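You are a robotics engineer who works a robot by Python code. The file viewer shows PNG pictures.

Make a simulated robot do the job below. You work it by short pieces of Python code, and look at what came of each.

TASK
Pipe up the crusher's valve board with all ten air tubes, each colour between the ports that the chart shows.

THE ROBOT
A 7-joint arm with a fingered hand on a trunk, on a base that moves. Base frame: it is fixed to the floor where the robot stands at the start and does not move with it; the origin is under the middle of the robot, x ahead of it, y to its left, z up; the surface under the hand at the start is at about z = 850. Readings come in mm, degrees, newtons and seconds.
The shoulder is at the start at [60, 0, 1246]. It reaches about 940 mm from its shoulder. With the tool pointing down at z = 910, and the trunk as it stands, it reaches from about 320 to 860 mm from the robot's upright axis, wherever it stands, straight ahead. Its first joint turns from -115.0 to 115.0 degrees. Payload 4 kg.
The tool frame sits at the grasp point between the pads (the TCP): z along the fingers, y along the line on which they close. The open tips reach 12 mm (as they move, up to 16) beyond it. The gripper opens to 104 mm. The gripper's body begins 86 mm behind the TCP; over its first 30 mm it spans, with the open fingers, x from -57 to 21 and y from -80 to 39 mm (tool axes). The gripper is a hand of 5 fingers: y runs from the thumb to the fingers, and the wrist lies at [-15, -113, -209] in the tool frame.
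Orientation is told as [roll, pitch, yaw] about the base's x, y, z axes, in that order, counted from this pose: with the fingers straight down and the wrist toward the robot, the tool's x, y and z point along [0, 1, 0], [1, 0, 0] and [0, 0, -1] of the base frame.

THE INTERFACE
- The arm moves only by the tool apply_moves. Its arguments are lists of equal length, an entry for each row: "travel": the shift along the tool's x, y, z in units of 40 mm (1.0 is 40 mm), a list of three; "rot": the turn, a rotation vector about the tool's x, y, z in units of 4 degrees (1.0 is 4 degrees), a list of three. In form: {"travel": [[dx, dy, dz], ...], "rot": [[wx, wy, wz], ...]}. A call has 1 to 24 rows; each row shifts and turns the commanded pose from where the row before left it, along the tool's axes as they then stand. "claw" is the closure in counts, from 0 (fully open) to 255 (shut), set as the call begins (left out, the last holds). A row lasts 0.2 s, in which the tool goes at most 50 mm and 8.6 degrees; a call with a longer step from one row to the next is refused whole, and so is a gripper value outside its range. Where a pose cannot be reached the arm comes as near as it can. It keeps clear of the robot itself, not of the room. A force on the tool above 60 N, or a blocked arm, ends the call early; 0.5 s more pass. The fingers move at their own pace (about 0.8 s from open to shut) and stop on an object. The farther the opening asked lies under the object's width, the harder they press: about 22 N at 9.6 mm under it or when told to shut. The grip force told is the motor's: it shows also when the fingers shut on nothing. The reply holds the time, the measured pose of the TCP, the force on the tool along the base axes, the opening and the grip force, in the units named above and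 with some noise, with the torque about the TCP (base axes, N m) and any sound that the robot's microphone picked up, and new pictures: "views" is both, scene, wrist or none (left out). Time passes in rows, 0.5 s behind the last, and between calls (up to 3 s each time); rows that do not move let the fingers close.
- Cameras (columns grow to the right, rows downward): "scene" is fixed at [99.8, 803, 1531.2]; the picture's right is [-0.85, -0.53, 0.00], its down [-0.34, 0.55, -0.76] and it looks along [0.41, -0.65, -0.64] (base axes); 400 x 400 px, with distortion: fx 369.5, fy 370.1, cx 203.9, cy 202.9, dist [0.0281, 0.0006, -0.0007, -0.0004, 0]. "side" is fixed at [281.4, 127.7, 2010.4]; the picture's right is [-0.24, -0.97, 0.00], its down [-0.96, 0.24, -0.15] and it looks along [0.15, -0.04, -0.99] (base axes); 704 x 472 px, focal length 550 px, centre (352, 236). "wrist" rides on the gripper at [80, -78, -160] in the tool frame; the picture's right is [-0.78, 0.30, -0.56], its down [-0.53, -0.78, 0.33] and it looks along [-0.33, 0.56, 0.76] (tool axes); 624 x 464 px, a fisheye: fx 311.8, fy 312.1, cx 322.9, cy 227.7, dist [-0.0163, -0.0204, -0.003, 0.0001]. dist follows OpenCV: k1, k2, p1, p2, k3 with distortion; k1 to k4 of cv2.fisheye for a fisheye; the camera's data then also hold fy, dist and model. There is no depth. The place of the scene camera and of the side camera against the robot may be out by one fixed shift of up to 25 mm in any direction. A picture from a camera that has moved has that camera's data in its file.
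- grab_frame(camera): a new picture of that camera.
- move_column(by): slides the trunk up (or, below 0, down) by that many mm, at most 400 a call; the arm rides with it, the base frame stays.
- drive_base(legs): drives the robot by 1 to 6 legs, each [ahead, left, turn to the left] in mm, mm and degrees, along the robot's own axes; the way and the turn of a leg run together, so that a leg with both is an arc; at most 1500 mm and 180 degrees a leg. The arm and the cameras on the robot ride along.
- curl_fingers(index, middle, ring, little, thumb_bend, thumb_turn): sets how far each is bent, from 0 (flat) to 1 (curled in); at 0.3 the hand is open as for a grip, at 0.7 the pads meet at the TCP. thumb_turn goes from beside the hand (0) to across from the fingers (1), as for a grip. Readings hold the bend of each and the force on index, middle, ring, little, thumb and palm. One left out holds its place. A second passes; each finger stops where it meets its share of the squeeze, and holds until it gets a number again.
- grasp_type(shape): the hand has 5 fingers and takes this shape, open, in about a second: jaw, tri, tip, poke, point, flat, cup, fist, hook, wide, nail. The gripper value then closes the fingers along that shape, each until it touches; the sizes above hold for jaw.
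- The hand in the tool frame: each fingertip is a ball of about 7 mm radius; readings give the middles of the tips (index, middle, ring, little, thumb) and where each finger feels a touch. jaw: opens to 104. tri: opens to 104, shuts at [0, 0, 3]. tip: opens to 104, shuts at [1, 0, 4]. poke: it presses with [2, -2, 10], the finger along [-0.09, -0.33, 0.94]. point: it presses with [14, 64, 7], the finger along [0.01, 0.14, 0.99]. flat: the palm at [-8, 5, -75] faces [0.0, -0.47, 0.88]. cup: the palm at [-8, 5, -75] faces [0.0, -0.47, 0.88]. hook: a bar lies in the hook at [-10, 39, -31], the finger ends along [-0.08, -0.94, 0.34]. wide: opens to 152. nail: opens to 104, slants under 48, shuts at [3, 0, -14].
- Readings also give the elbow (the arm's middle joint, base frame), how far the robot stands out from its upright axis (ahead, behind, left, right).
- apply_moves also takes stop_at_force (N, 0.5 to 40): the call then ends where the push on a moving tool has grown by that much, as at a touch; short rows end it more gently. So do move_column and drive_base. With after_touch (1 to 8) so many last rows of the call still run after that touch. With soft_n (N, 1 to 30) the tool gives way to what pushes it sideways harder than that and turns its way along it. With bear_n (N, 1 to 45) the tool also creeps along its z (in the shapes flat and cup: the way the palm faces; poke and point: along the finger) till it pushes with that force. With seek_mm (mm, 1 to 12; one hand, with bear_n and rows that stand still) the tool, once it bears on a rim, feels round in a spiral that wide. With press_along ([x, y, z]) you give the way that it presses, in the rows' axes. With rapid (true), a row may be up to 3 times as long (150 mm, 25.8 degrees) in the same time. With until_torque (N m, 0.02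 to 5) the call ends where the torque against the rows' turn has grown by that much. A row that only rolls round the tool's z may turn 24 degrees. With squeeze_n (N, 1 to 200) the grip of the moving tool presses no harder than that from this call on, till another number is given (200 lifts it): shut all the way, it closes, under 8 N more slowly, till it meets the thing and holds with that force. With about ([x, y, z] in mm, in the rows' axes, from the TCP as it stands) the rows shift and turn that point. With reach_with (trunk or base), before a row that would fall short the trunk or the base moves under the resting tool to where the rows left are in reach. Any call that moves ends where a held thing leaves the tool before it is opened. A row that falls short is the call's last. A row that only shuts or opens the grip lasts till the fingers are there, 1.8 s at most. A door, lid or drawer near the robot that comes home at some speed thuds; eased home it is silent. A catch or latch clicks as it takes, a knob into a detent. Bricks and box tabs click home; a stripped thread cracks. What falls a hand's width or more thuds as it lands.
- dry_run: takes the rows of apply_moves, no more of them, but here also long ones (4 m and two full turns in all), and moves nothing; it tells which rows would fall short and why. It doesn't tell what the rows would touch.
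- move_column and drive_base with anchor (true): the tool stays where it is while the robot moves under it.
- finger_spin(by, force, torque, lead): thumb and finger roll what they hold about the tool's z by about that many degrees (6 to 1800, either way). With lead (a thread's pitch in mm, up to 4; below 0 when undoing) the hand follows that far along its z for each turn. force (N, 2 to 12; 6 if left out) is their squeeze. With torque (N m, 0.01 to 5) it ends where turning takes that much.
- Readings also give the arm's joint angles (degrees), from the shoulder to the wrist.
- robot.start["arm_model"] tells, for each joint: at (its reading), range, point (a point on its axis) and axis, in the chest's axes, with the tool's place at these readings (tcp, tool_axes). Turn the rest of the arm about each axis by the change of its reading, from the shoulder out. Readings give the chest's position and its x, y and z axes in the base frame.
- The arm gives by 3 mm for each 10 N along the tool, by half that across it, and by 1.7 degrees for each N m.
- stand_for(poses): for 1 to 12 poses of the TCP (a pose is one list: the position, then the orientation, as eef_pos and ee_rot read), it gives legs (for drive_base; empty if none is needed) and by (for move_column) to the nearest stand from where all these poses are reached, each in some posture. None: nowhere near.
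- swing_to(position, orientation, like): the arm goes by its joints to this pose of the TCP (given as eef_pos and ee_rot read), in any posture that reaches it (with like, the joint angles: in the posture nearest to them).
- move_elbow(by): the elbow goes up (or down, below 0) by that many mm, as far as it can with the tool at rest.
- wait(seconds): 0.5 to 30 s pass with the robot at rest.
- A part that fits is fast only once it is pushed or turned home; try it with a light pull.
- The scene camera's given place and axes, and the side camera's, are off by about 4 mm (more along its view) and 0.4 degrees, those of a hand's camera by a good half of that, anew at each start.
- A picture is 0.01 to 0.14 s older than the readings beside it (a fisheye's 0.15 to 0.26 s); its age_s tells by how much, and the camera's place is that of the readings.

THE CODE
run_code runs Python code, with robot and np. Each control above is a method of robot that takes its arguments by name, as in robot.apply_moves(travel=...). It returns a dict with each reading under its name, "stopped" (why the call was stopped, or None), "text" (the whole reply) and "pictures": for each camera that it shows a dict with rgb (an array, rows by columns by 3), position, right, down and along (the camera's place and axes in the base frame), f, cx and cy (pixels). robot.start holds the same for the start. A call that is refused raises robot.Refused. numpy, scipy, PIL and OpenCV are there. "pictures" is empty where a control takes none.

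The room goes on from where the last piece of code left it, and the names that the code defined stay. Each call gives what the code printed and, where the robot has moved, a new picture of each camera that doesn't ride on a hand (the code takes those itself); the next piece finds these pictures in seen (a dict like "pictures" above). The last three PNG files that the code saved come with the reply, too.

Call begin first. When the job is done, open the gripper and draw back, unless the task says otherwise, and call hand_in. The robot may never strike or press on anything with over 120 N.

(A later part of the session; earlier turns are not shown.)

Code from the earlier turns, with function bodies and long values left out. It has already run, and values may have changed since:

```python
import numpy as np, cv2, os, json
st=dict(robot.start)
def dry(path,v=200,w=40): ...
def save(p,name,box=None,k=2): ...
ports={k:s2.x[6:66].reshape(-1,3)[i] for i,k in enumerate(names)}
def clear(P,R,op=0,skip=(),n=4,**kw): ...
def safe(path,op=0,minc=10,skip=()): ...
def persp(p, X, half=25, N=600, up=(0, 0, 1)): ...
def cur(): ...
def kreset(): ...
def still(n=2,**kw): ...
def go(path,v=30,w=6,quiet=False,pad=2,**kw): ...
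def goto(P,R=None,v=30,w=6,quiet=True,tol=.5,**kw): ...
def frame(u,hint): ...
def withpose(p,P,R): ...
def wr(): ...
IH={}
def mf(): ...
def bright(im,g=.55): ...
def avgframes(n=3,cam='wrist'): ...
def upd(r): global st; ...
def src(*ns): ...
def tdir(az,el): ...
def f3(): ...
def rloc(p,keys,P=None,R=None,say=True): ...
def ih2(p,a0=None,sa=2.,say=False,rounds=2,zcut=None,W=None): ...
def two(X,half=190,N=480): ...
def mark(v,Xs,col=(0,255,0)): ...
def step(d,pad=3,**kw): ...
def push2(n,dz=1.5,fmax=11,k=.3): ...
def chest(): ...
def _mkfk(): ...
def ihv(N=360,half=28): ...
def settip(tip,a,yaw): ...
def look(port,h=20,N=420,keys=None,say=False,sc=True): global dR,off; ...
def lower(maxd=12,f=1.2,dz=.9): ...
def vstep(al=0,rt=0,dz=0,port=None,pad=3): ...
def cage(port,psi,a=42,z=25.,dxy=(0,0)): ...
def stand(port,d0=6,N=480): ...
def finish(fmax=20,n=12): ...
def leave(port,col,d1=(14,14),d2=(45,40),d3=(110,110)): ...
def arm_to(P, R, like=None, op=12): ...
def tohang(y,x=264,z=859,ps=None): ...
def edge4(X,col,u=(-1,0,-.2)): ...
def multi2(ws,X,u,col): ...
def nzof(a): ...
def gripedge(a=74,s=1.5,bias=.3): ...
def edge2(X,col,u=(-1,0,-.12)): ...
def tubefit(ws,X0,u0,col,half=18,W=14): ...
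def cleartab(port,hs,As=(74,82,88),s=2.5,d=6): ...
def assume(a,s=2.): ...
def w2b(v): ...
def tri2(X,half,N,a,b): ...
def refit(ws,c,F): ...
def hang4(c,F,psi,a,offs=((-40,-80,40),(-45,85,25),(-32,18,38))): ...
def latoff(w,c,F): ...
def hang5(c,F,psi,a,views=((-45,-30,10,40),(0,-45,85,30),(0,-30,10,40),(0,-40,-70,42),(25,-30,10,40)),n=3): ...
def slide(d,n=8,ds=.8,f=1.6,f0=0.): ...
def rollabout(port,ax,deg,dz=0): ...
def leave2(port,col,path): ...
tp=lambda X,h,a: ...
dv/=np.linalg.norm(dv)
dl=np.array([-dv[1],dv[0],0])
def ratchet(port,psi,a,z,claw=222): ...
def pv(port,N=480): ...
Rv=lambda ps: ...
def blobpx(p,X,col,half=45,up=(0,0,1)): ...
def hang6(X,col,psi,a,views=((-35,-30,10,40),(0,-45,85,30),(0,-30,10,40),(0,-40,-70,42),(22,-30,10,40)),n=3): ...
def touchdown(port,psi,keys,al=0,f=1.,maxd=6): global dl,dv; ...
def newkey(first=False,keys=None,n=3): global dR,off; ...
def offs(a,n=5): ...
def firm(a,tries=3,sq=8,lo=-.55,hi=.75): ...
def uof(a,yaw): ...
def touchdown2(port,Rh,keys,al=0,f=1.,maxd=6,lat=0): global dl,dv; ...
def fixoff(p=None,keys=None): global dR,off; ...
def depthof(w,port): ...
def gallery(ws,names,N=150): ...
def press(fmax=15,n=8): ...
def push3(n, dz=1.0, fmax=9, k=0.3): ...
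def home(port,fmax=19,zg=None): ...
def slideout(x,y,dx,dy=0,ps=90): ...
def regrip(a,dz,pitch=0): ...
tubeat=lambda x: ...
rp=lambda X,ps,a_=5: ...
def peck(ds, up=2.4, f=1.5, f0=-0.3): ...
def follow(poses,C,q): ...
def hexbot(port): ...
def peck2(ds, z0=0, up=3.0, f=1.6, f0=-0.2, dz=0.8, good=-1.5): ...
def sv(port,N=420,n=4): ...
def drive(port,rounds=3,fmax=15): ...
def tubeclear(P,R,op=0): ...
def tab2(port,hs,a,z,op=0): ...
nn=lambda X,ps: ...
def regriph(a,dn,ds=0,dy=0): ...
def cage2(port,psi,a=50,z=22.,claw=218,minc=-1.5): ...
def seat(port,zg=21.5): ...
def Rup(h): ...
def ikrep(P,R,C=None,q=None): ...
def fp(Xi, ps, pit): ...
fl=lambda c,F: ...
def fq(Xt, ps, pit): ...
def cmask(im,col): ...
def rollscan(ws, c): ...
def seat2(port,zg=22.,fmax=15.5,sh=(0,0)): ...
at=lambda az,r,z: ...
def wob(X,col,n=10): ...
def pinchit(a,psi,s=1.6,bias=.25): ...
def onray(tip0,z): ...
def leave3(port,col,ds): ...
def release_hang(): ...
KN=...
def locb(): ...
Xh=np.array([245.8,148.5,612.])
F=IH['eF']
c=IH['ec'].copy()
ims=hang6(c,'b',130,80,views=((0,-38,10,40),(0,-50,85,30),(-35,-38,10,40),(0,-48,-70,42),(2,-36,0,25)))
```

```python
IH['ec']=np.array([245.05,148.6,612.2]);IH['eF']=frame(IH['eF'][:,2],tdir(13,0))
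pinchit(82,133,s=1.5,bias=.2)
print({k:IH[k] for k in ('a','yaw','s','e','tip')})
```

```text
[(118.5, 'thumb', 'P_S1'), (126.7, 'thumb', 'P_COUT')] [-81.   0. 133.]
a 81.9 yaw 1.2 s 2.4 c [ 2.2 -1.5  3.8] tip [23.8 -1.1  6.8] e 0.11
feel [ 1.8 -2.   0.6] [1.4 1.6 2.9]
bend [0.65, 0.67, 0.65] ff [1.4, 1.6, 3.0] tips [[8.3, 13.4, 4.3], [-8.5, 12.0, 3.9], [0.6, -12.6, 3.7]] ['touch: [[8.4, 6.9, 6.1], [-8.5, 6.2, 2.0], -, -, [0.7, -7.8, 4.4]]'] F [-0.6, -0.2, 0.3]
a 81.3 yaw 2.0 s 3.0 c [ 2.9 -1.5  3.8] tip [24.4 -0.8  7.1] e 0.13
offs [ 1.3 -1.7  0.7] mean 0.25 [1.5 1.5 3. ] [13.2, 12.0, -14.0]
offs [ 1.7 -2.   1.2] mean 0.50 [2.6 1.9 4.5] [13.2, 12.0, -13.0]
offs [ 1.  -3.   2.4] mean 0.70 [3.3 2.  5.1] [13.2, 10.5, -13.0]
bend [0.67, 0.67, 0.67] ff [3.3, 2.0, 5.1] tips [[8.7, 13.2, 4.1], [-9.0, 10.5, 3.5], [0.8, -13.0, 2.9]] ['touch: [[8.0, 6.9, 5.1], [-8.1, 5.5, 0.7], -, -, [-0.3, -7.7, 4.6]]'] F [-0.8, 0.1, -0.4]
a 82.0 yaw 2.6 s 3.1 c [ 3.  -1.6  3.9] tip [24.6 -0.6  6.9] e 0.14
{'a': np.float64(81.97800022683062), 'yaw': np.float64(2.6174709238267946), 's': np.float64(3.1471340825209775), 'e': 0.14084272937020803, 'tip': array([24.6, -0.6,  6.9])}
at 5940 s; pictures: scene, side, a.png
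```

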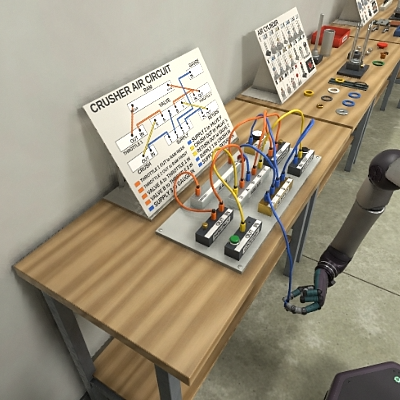

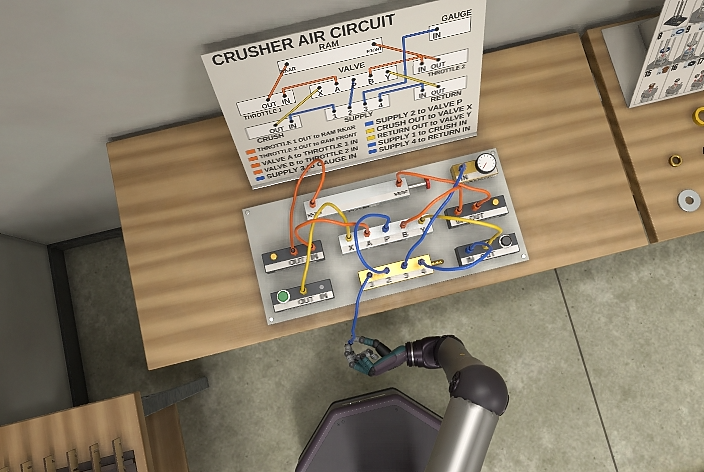

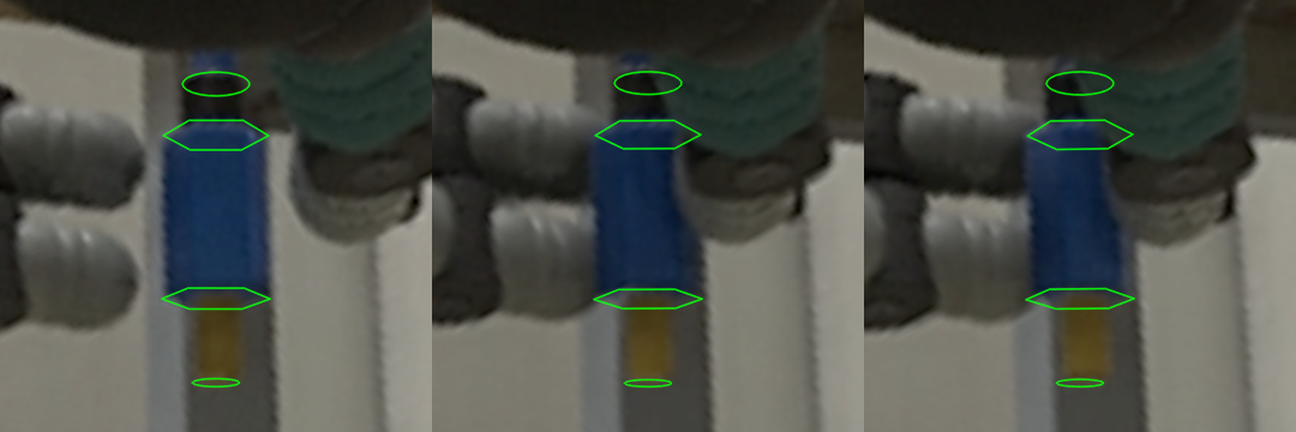

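```python
release_hang();upd(robot.wait(seconds=6));kreset();still(3,claw=200)
print(wob(IH['ec'],'b',5))
print(mf())
```

```text
[[-3.7, -6.5], [-4.9, -8.3], [-3.9, -7.3], [-4.7, -8.2], [-4.5, -8.0]]
[ 0.1  0.5 -0.1]
at 5955 s; pictures: scene, side
```

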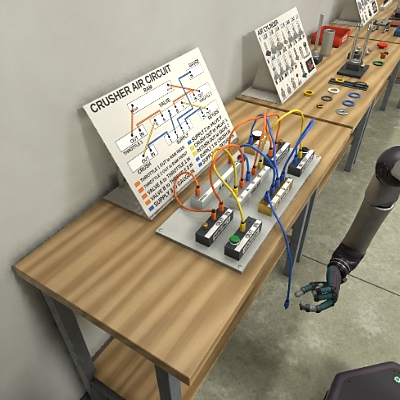

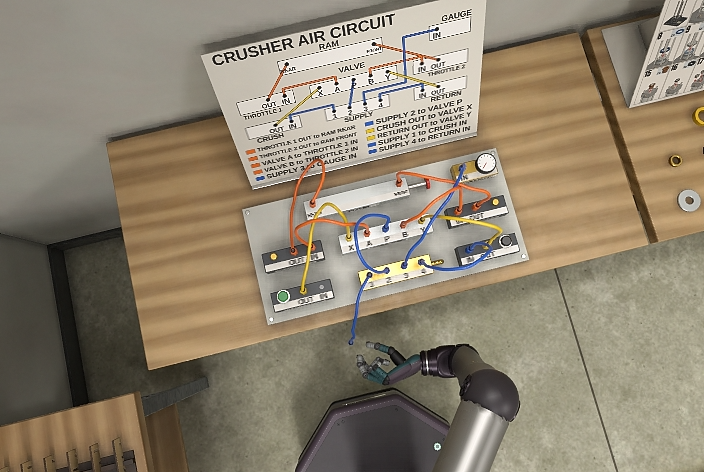

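```python
c=IH['ec'].copy()
w=wr();save(bright(persp(w,c,40,400)['rgb'],.8),'c.png',k=1)
ims=hang6(c,'b',130,80,views=((0,-38,10,40),(0,-50,85,30),(-35,-38,10,40),(0,-48,-70,42),(2,-38,5,38)))
if ims is not None:
    save(np.hstack(ims),'a.png',k=1);print(rollscan(IH['ws'],IH['ec']),np.round(st['joint angles']))
    save(np.hstack([bright(persp(w,IH['ec'],14,280)['rgb'],.7) for w in IH['ws']]),'b.png',k=1)
```

```text
multi [243.8 147.5 611.9] u [ -5.7   0.5 -99.8] px [0.8 1.  0.5 0.5] rolls [-20. -14. -20. -26.] e [0.12, 0.21, 0.04, 0.1]
refit [243.6 147.5 611.7] [ -6.9  -0.1 -99.8] [0.9 1.  0.7 0.2 1. ] [0.13, 0.21, 0.04, 0.09, 0.13]
flats az 49.90353656088895
(55, [54, 50, 56, 56, 53]) [  42.   98.    1.   77. -123.  -84.  -79.]
at 5968 s; pictures: scene, side, c.png, a.png, b.png
```

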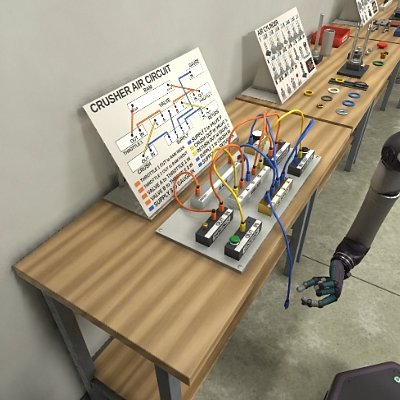

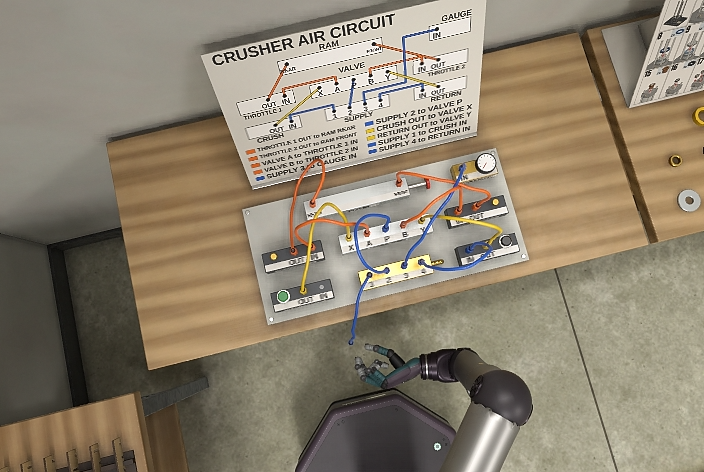

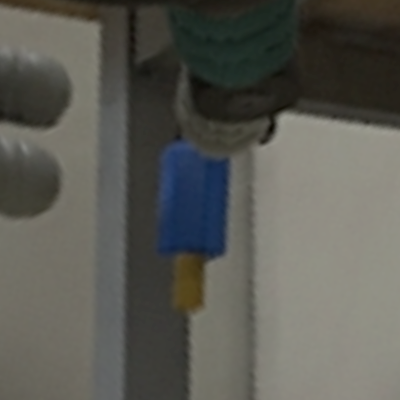

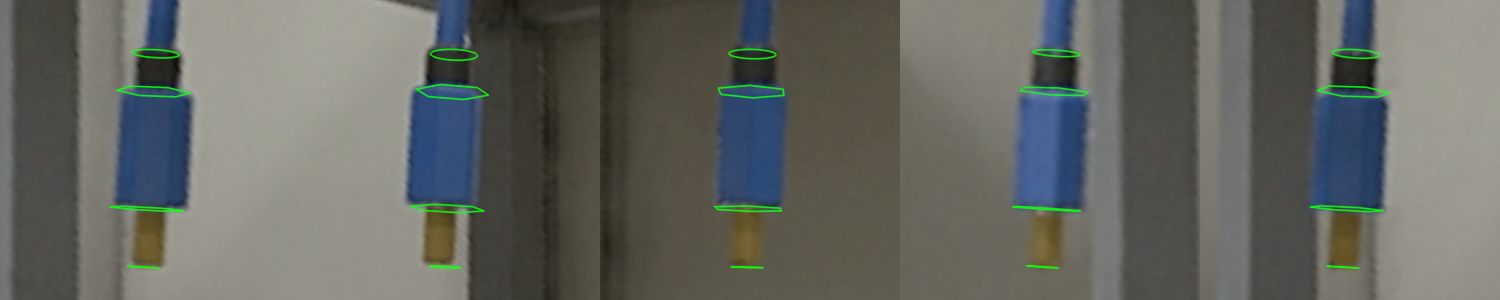

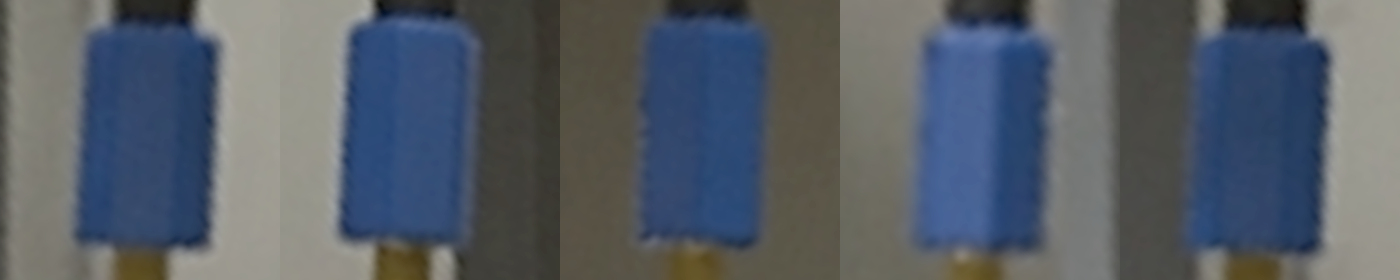

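```python
IH['eF']=frame(IH['eF'][:,2],tdir(54,0))
pinchit(82,114,s=0.9,bias=.4)
print({k:IH[k] for k in ('a','yaw','s','e','tip')})
```

```text
[(122.8, 'thumb', 'P_S1'), (129.6, 'mid', 'P_COUT')] [-78.4  -1.5 114. ]
a 81.4 yaw 0.7 s 1.5 c [ 1.3 -0.8  4.1] tip [22.9 -0.6  7.3] e 0.10
feel [ 0.9 -0.5 -0.7] [2.  2.7 4.6]
bend [0.67, 0.68, 0.68] ff [2.0, 2.7, 4.6] tips [[9.2, 8.7, 5.2], [-8.5, 9.1, 4.5], [0.0, -13.6, 4.5]] ['touch: [[8.5, 4.0, 5.9], [-7.8, 3.1, 4.3], -, -, [-0.3, -7.7, 3.5]]'] F [-0.2, -0.1, 0.6]
a 80.0 yaw 2.0 s 1.9 c [ 1.8 -4.4  4.2] tip [23.2 -3.7  8. ] e 0.38
offs [ 1.1 -0.5 -0.2] mean 0.06 [2.  2.7 4.6] [8.7, 9.1, -13.6]
offs [ 0.8 -0.7  0.2] mean 0.14 [3.1 3.2 6.3] [8.7, 9.4, -14.0]
offs [ 1.4 -1.1  1.2] mean 0.68 [3.4 4.2 7.8] [8.7, 9.4, -14.3]
bend [0.67, 0.68, 0.67] ff [3.4, 4.2, 7.9] tips [[9.2, 8.7, 5.2], [-9.6, 9.4, 4.7], [0.9, -14.3, 3.0]] ['touch: [[8.6, 4.3, 6.5], [-7.8, 4.4, 4.7], -, -, [-0.3, -7.6, 3.8]]'] F [0.3, 0.6, -0.7]
a 78.1 yaw 1.9 s 2.2 c [ 2.  -4.9  4.3] tip [23.3 -4.2  8.8] e 0.16
{'a': np.float64(78.08149258591482), 'yaw': np.float64(1.8569216149158996), 's': np.float64(2.1571419933191285), 'e': 0.15707713356995986, 'tip': array([23.3, -4.2,  8.8])}
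at 5978 s; pictures: scene, side, a.png
```

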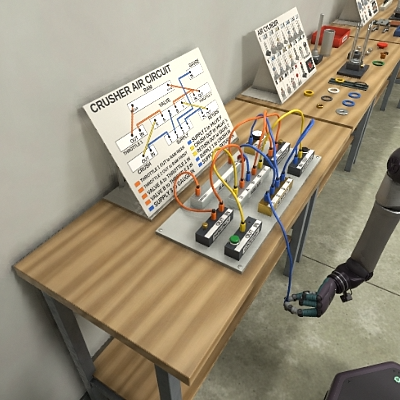

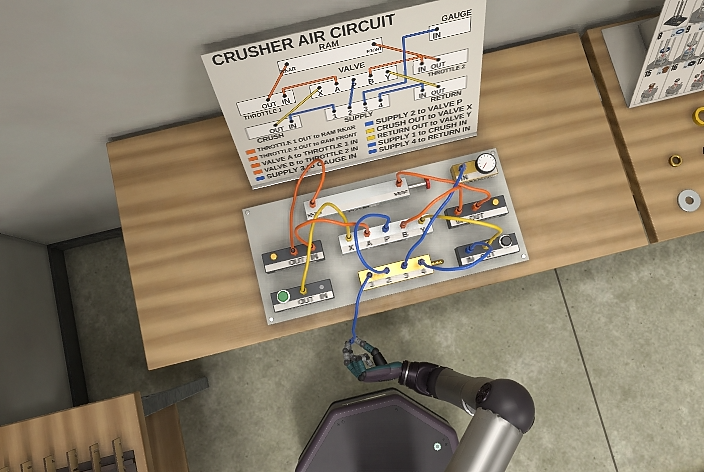

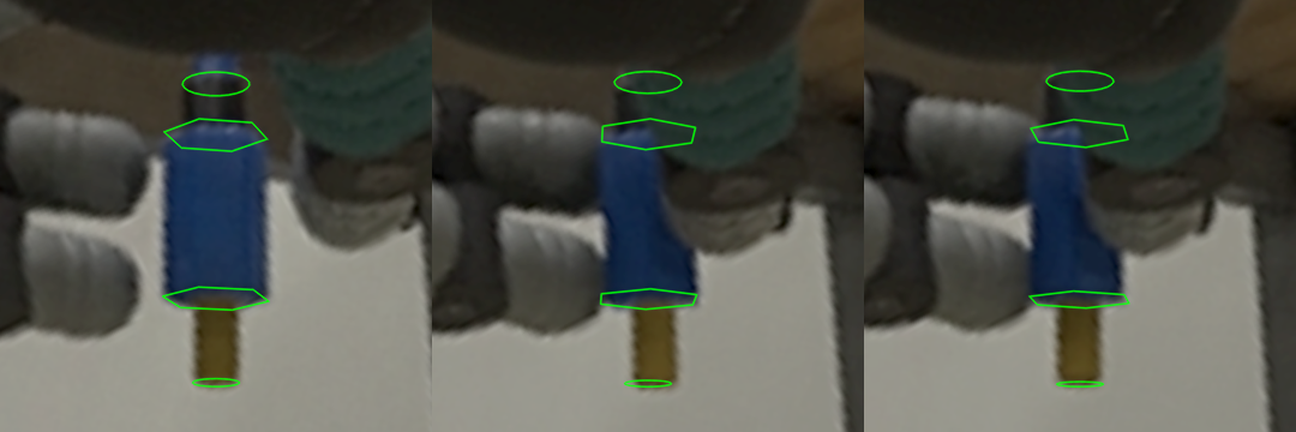

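```python
path=[rp([205,155,650],114,78),rp([175,165,720],114,78)]
if safe(path):
    go(path,v=14,quiet=True);f3()
    upd(robot.move_column(by=145));kreset();still(2);f3();print(cur()[0],chest()[0])
    ih2(avgframes(2),IH['a'],4.);save(np.hstack([ihv(),two([280,130,920],200,360)]) if ihv().shape[0]==360 else ihv(),'a.png',k=1)
```

```text
bend [0.67, 0.68, 0.67] ff [3.5, 4.3, 7.6] tips [[9.2, 8.7, 5.2], [-9.6, 9.4, 4.7], [0.5, -13.8, 2.5]] ['touch: [[8.8, 3.9, 5.7], [-8.0, 3.9, 4.3], -, -, [0.3, -8.2, 3.4]]'] F [-0.3, 0.1, -0.1]
bend [0.67, 0.68, 0.67] ff [3.4, 4.3, 7.7] tips [[9.2, 8.7, 5.2], [-9.6, 9.4, 4.7], [0.5, -13.8, 2.5]] ['touch: [[8.7, 2.9, 6.1], [-8.3, 3.8, 4.0], -, -, [0.3, -7.8, 3.8]]'] F [0.3, 1.1, -0.5]
[172.5 163.8 862.6] [-206.5  157.4 1240.3]
a 73.9 yaw 2.4 s 2.2 c [ 2.  -4.5  4.8] tip [22.9 -3.5 10.8] e 0.14
a 73.9 yaw 2.4 s 2.2 c [ 2.  -4.5  4.8] tip [22.9 -3.5 10.8] e 0.14
at 5984 s; pictures: scene, side, a.png
```

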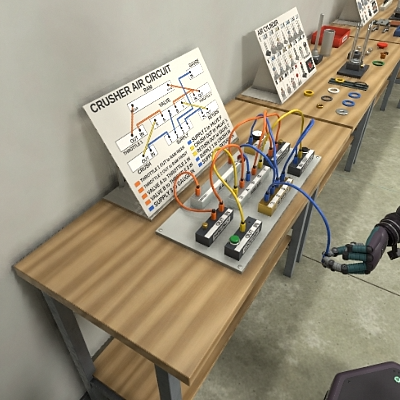

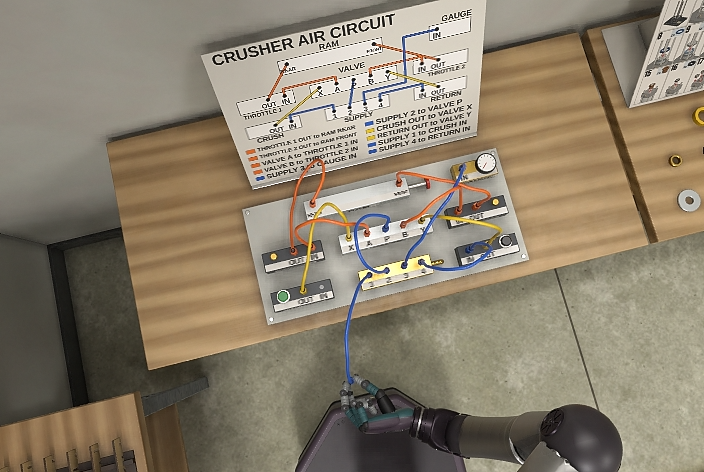

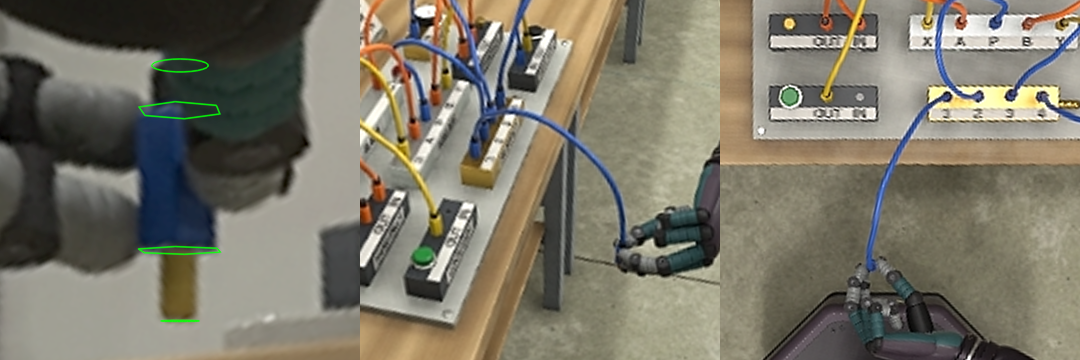

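```python
path=[rp([195,172,935],113,76),rp([260,176,960],112,75),rp([340,178,955],112,75)]
if safe(path):
    go(path,v=14,quiet=True);f3();print(np.round(st['joint angles']))
    ih2(avgframes(2),IH['a'],4.);im=ihv();save(np.hstack([im,two([350,130,960],170,360)]),'a.png',k=1.2)
tab2('CIN',(190,200,205,210,215),IH['a'],22);print(len(KN),[k.keys() if hasattr(k,'keys') else type(k) for k in KN][:1]);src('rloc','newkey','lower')
```

```text
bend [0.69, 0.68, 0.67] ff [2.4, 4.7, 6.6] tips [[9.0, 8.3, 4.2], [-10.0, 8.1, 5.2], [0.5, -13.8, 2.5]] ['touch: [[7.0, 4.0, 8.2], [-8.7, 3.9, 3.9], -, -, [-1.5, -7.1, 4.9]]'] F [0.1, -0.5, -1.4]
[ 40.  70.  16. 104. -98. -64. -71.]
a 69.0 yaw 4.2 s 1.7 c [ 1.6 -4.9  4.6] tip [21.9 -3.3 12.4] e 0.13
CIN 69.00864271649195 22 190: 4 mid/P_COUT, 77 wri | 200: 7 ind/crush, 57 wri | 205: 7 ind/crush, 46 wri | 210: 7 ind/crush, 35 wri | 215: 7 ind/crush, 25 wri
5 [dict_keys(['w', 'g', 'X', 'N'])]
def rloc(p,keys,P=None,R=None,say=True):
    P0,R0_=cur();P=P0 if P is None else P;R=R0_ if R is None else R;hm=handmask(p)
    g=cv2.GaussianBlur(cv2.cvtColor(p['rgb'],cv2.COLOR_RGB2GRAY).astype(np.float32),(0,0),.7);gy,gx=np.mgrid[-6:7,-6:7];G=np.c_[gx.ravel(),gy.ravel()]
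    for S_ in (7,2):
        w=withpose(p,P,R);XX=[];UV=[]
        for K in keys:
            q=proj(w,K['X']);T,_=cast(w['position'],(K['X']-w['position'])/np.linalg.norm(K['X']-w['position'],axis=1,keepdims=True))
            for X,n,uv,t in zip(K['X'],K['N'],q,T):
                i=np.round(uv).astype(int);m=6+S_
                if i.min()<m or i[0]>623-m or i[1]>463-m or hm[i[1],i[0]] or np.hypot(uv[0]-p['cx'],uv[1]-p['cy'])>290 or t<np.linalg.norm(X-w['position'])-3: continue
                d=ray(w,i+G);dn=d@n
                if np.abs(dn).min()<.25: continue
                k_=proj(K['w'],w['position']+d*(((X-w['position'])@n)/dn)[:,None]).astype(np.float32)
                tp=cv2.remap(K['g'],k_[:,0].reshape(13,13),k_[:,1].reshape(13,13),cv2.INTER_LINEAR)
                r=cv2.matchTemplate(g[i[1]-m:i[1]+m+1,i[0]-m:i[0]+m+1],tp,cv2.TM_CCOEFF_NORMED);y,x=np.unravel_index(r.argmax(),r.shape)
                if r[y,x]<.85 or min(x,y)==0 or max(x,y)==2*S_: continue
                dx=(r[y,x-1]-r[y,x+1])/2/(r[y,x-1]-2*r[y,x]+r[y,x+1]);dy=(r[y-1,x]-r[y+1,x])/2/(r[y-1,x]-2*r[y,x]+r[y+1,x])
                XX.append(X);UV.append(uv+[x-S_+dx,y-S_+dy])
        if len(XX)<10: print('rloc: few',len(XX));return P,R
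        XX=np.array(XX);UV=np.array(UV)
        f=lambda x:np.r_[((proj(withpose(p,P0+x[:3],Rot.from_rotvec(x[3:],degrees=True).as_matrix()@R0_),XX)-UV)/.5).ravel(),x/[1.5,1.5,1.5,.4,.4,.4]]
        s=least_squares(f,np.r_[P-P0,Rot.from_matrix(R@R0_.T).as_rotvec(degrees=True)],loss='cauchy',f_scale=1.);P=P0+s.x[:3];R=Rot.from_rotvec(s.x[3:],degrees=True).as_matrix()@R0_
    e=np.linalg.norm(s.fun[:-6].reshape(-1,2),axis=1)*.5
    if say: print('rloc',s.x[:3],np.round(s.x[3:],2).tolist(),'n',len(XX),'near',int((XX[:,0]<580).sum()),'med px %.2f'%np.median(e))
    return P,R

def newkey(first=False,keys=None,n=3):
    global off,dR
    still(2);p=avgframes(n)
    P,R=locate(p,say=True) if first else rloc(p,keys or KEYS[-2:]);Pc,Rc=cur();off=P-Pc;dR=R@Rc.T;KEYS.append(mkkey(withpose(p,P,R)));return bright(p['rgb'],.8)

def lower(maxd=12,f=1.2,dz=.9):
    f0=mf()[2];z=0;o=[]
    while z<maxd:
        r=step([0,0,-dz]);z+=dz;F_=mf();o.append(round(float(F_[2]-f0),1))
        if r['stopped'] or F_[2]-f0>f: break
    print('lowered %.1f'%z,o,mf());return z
at 5988 s; pictures: scene, side, a.png
```

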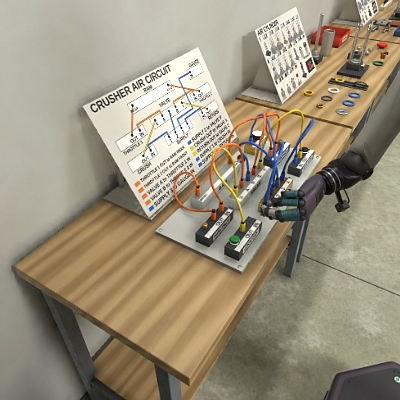

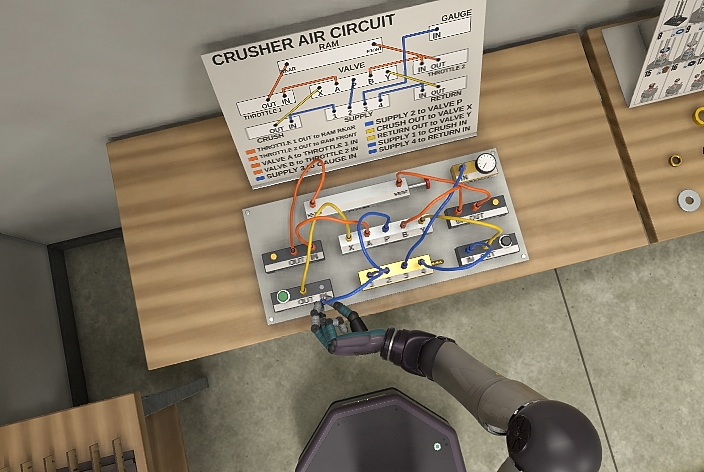

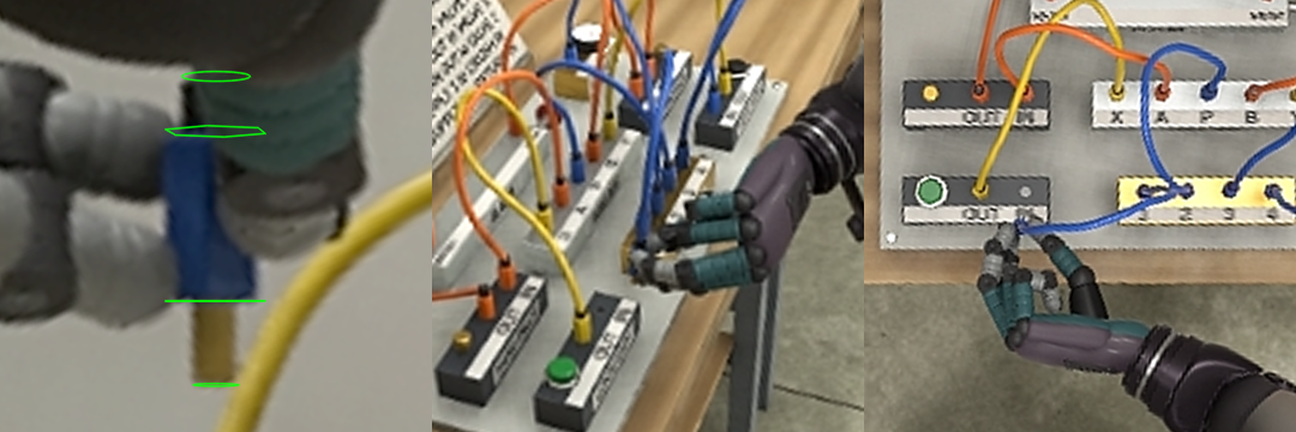

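```python
KEYSET=KN;off=np.zeros(3);dR=np.eye(3)
im0=look('CIN',h=45,keys=KEYSET,say=True,sc=False)
Rh=Rup(200);X=ports['CIN'];Pg=X+[0,0,10]-Rh@IH['tip']-off
if safe([(Pg,dR.T@Rh)],op=0,minc=2):
    goto(Pg,dR.T@Rh,v=10);f3();ih2(avgframes(2),IH['a'],4.);im1=ihv();im=look('CIN',h=30,keys=KEYSET,say=True)
    save(im,'a.png',k=1.2);save(im1,'b.png',k=1.2)
```

```text
rloc [-5.2 -0.4  1.4] [0.31, 0.05, -0.16] n 213 near 124 med px 0.06
tip-port [-36.8   0.9  40.7] tilt [3.9 6.4] F [ 0.2  0.3 -0.4]
NOT OK (1.5, 'mid', 'P_COUT', [374.0, 179.0, 926.0]) every row is in reach
fingertips at the last pose, as now bent (base frame): [[373.0, 186.0, 916.0], [380.0, 190.0, 933.0], [327.0, 160.0, 974.0], [326.0, 160.0, 986.0], [383.0, 168.0, 926.0]]
at 5988 s; pictures: scene, side
```

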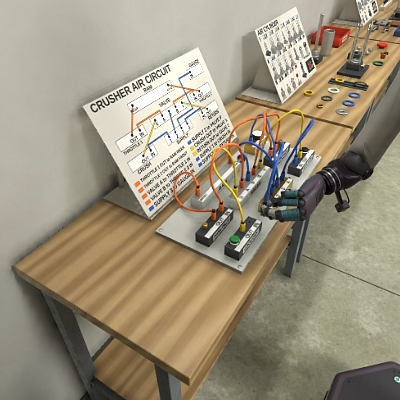

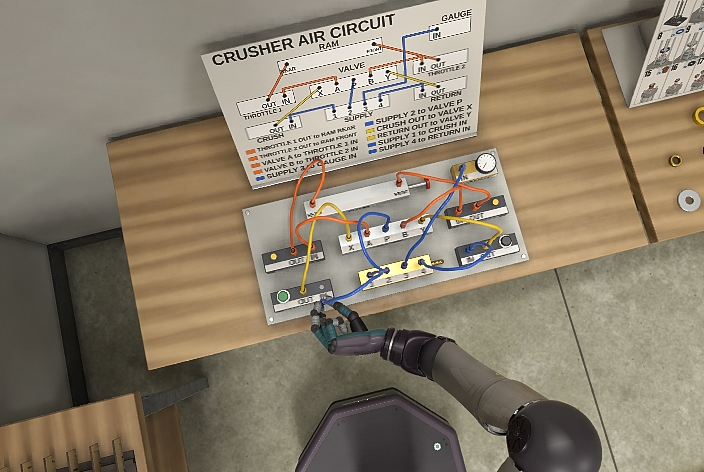

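```python
for h in (200,205,210,215):
    Rh=Rup(h)
    print(h,[clear(X+[0,0,z]-Rh@IH['tip'],Rh,op=0,n=2,skip=('CIN',)) for z in (10,-6)],tubeclear(X+[0,0,-6]-Rh@IH['tip'],Rh,0))
HH=209;Rh=Rup(HH);Pg=X+[0,0,10]-Rh@IH['tip']-off
if safe([(Pg,dR.T@Rh)],op=0,minc=2):
    goto(Pg,dR.T@Rh,v=10);f3();ih2(avgframes(2),IH['a'],4.);im1=ihv();im=look('CIN',h=30,keys=KEYSET,say=True)
    save(im,'a.png',k=1.2);save(im1,'b.png',k=1.2)
```

```text
200 [[(4.4, 'mid', 'P_COUT'), (10.1, 'index', 'P_COUT')], [(1.9, 'index', 'crush'), (4.4, 'mid', 'P_COUT')]] (np.float64(61.56187472291839), 'wrist', 'S2P')
205 [[(5.8, 'mid', 'P_COUT'), (11.2, 'index', 'P_COUT')], [(1.9, 'index', 'crush'), (5.8, 'mid', 'P_COUT')]] (np.float64(51.284425195810286), 'wrist', 'S2P')
210 [[(7.0, 'mid', 'P_COUT'), (12.5, 'index', 'P_COUT')], [(1.9, 'index', 'crush'), (7.0, 'mid', 'P_COUT')]] (np.float64(40.63765365741027), 'wrist', 'S2P')
215 [[(8.0, 'mid', 'P_COUT'), (13.8, 'index', 'P_COUT')], [(1.9, 'index', 'crush'), (8.0, 'mid', 'P_COUT')]] (np.float64(29.93784189225882), 'wrist', 'S2P')
bend [0.69, 0.68, 0.68] ff [2.3, 4.6, 6.7] tips [[9.0, 6.9, 3.8], [-10.0, 8.1, 5.2], [0.5, -12.8, 3.8]] ['touch: [[7.8, 3.9, 9.1], [-8.9, 3.3, 4.1], -, -, [-0.9, -7.9, 5.1]]'] F [0.2, 0.4, -0.1]
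a 67.0 yaw 4.1 s 1.3 c [ 1.2 -4.9  4.5] tip [21.2 -3.4 13. ] e 0.22
rloc [-0.5  0.5  1. ] [0.16, 0.04, -0.21] n 135 near 130 med px 0.09
tip-port [ 5.8  0.9 10.2] tilt [1.8 0.6] F [-0.1  0.4 -0.1]
at 5990 s; pictures: scene, side, a.png, b.png
```

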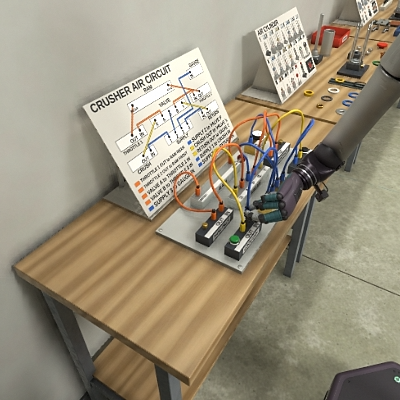

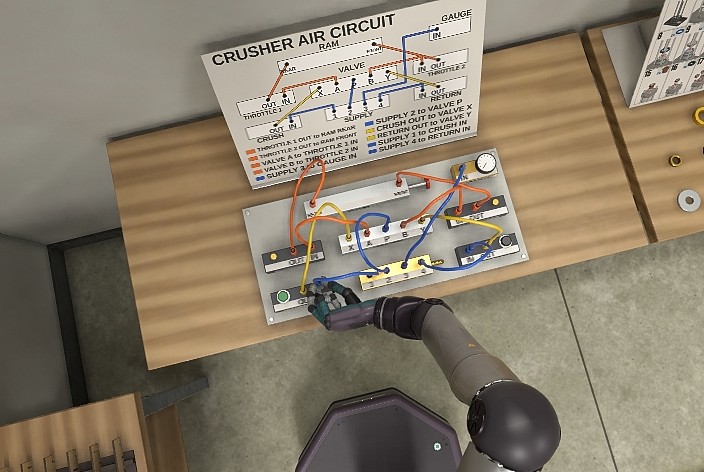

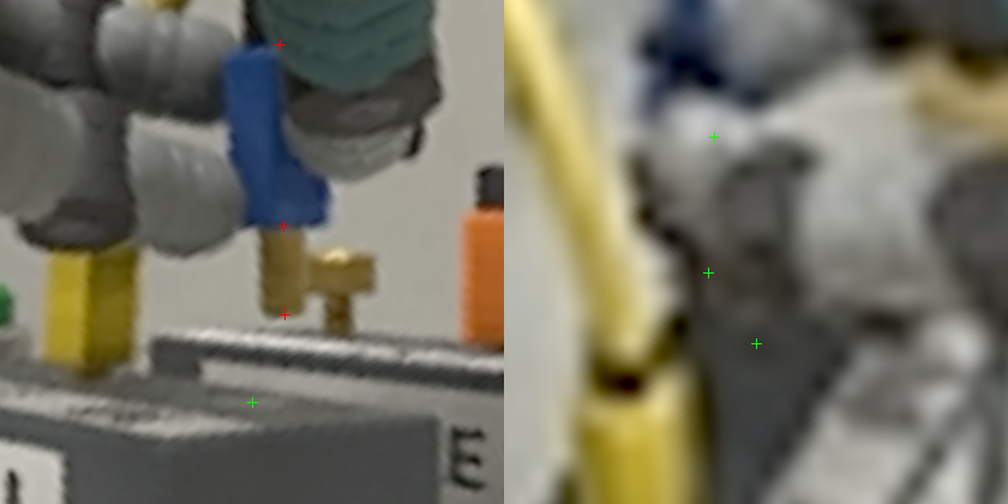

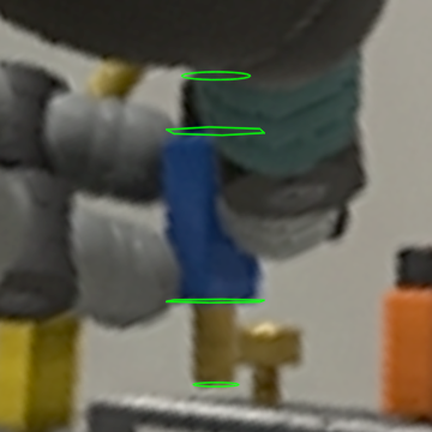

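```python
Rh=Rup(HH);Pg=X+[0,0,5]-Rh@IH['tip']-off
goto(Pg,dR.T@Rh,v=6,tol=.4);f3();ih2(avgframes(2),IH['a'],3.);im1=ihv();im=look('CIN',h=26,keys=KEYSET,say=True,sc=False)
p=avgframes(2)
for k in KN: rloc(p,[k],say=True)
save(np.hstack([im,sv('CIN')]),'a.png',k=1.2);save(im1,'b.png',k=1.2)
```

```text
bend [0.69, 0.68, 0.68] ff [2.1, 5.2, 6.9] tips [[9.0, 6.9, 3.8], [-8.9, 9.4, 5.3], [0.5, -12.8, 3.8]] ['touch: [[8.8, 2.4, 8.5], [-9.2, 3.9, 3.5], -, -, [-0.9, -8.1, 5.4]]'] F [-0.2, 0.6, -0.3]
a 70.5 yaw 2.3 s 2.3 c [ 2.2 -5.1  4.3] tip [22.7 -4.2 11.6] e 0.28
rloc [-0.1  0.4  1.1] [0.32, -0.18, 0.08] n 132 near 129 med px 0.06
tip-port [-0.8 -1.9  4.6] tilt [-2.  -3.1] F [-0.4  0.2 -0.8]
rloc [-0.3 -0.1  1.2] [0.27, 0.04, -0.02] n 26 near 26 med px 0.08
rloc [-0.1  0.2  1.1] [0.43, -0.17, 0.21] n 26 near 25 med px 0.14
rloc [-0.3  0.1  1.2] [0.18, -0.1, -0.07] n 24 near 24 med px 0.07
rloc [-0.2 -0.1  1.1] [0.45, -0.16, 0.26] n 24 near 22 med px 0.16
rloc [-0.2  0.3  1.1] [0.29, -0.24, 0.05] n 35 near 34 med px 0.08
at 5991 s; pictures: scene, side, a.png, b.png
```

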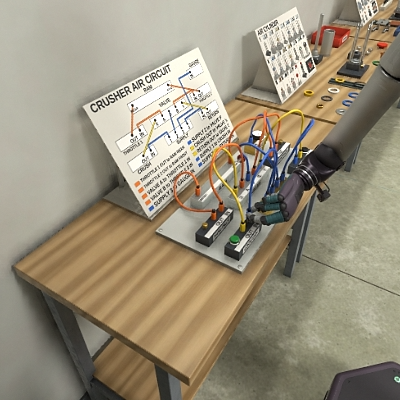

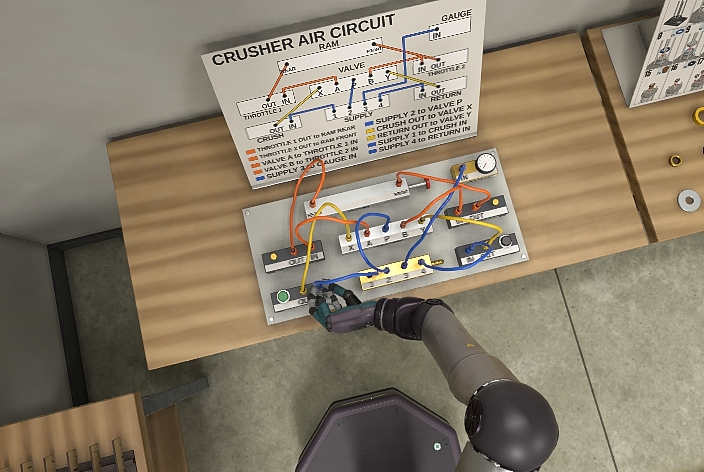

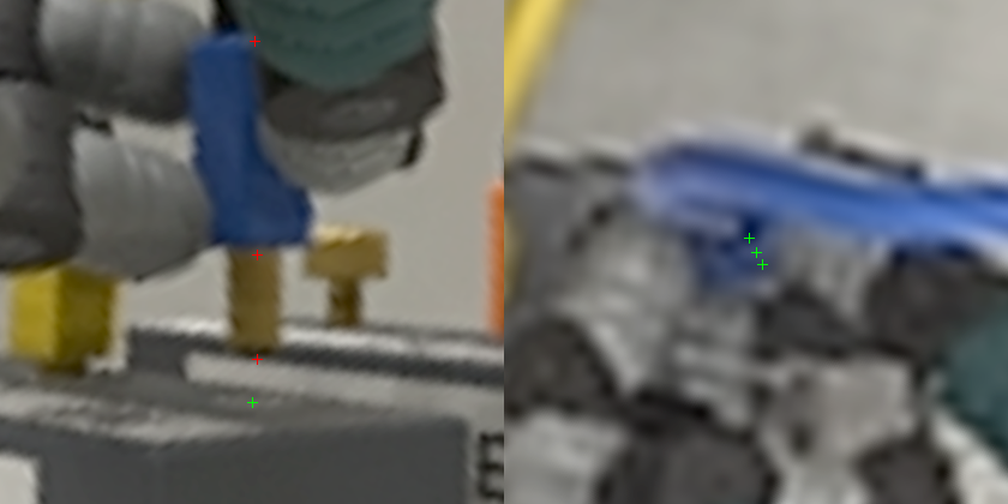

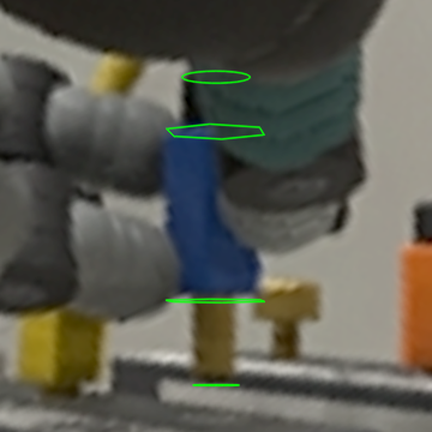

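```python
settip([21.3,-3.5,12.9],67,3.8);print(IH['tip'],IH['a'])
r=touchdown2('CIN',Rup(HH),KEYSET,al=0,f=1.3)
im=look('CIN',h=22,keys=KEYSET,sc=False);f3()
save(np.hstack([r[1],im]),'a.png',k=1.2)
```

```text
[21.3 -3.5 12.9] 67.0
tip-port [-0.2 -0.   4.4] tilt [-0.1  0.2] F [0.  0.2 0. ]
lowered 2.1 [-0.3, 0.9, 2.9] [-0.3 -0.1  3.6]
tip-port [-1.   0.6 -0.8] tilt [-0.   0.3] F [-0.3 -0.1  3.6]
bend [0.7, 0.68, 0.69] ff [1.9, 5.8, 7.2] tips [[9.0, 6.9, 3.8], [-8.9, 8.9, 4.6], [-1.2, -13.1, 4.6]] ['touch: [[8.1, 2.7, 8.2], [-8.1, 4.4, 2.9], -, -, [-2.0, -8.5, 4.8]]'] F [-1.1, 0.6, 3.0]
at 5995 s; pictures: scene, side, a.png
```

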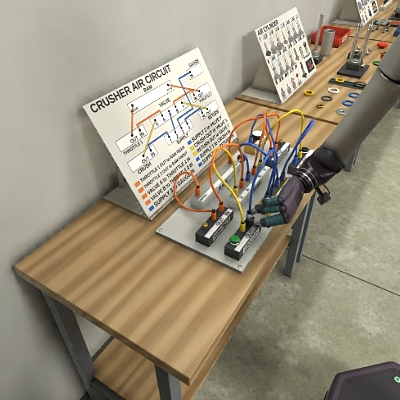

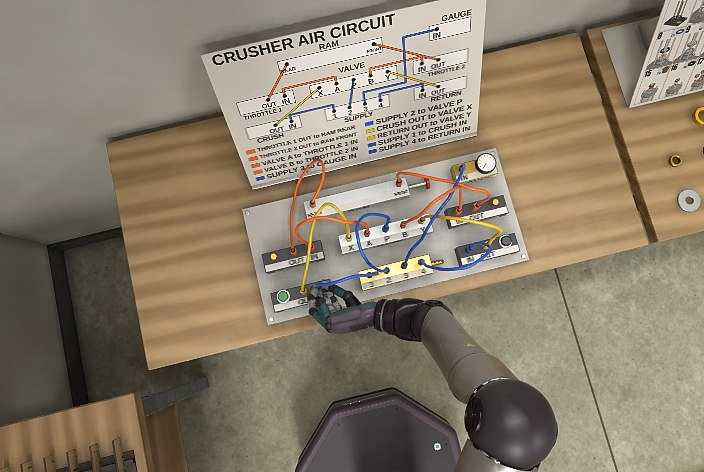

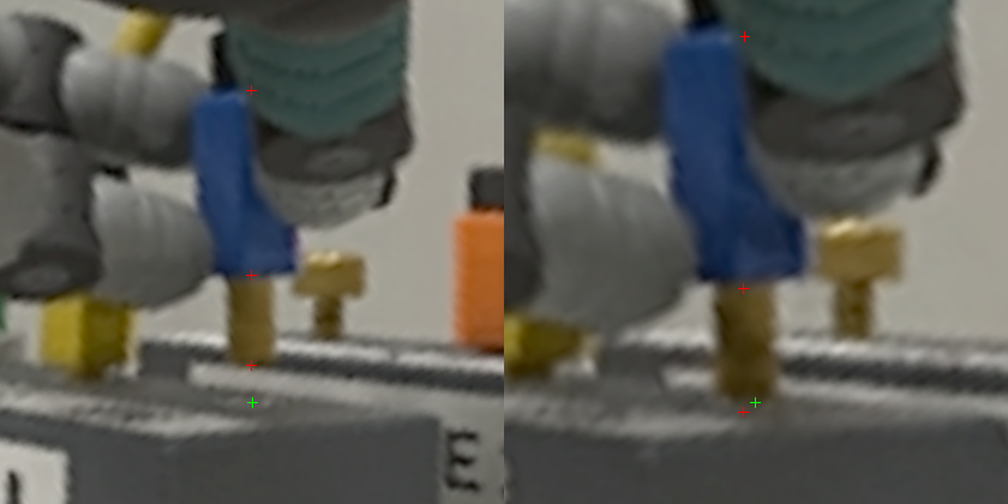

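```python
step([0,0,.6]);print(mf())
p=avgframes(6);P,R=rloc(p,KEYSET);w=withpose(p,P,R);v=persp(w,X+[0,0,4],10,600)
d=X-w['position'];print('elev',np.degrees(np.arcsin(d[2]/np.linalg.norm(d))),'az',np.degrees(np.arctan2(d[1],d[0])),dv,dl)
circ=[X+tdir(t,0)*3 for t in range(0,360,30)]
save(np.hstack([bright(v['rgb'],.6),bright(mark(v,circ),.6)]),'a.png',k=1)
```

```text
[-0.5  0.3  2.3]
rloc [-0.8  0.9  1. ] [0.5, -0.07, -0.06] n 125 near 123 med px 0.07
elev -4.556610284056124 az 50.753813243273825 [ 0.6  0.8 -0. ] [-0.8  0.6  0. ]
at 5996 s; pictures: scene, side, a.png
```

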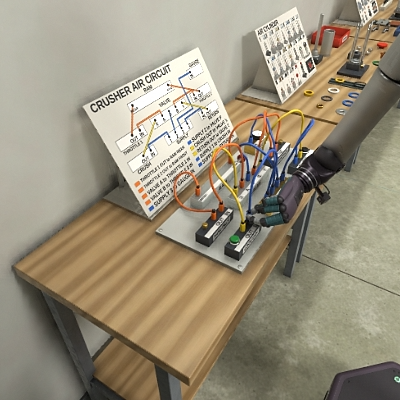

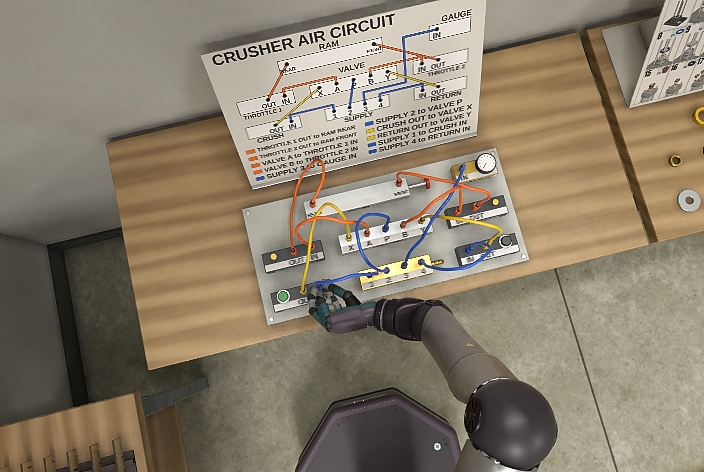

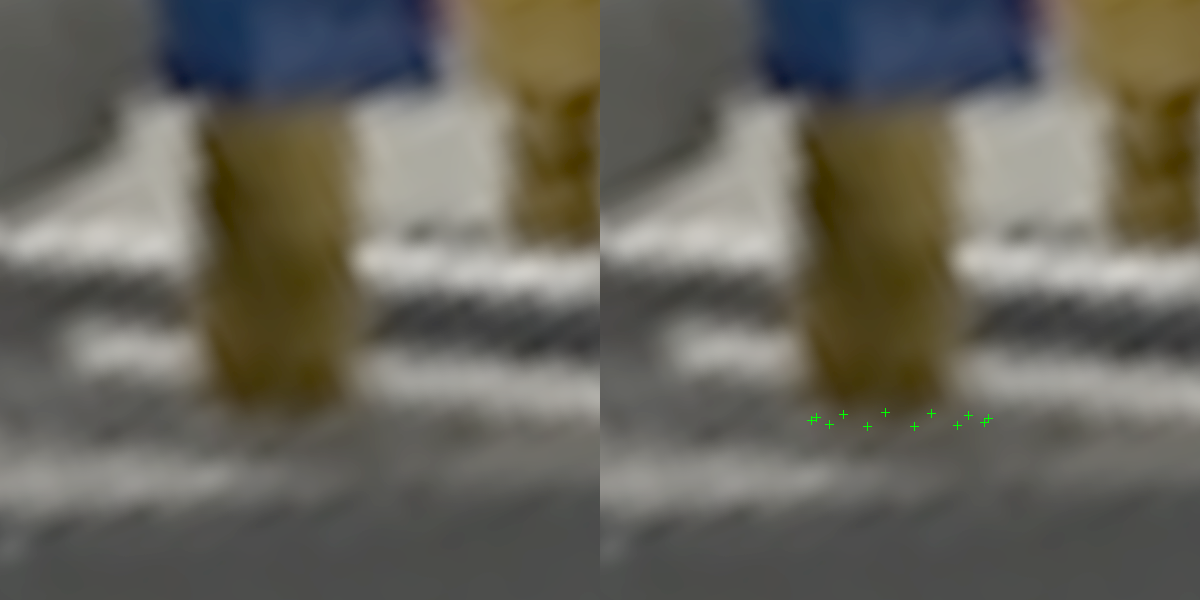

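```python
step([0,0,1.6]);print(mf());step(np.r_[-dl[:2]*.7,0]);lower(3,f=1.3,dz=.7)
ia=look('CIN',h=22,keys=KEYSET,sc=False)
push2(3,.8,4,k=0.)
ib=look('CIN',h=22,keys=KEYSET,sc=False);f3()
save(np.hstack([ia,ib,sv('CIN')]),'a.png',k=1.1)
```

```text
[-0.1  0.5  0. ]
lowered 2.1 [-0.0, 0.0, 1.6] [-0.1  0.5  1.7]
tip-port [ 0.3  0.4 -0.4] tilt [-0.1  0.3] F [-0.1  0.5  1.7]
0.8 [-0.2  0.   3.2] [1.5, 6.5, 7.2]  | 1.6 [-0.1  0.4  3.3] [1.7, 6.5, 6.9]  | 2.4 [-0.2  0.1  5.1] [1.2, 7.0, 7.4]  | 
tip-port [-0.9  0.7 -1.7] tilt [0.  0.3] F [-0.2  0.1  5.1]
bend [0.7, 0.68, 0.66] ff [1.2, 7.0, 7.4] tips [[7.9, 6.4, 3.9], [-8.2, 9.3, 3.7], [-0.8, -12.5, 3.3]] ['touch: [[6.8, 3.1, 6.6], [-6.8, 3.5, 2.8], -, -, [-1.5, -7.1, 3.8]]'] F [-1.0, -0.3, 5.0]
at 6004 s; pictures: scene, side, a.png
```

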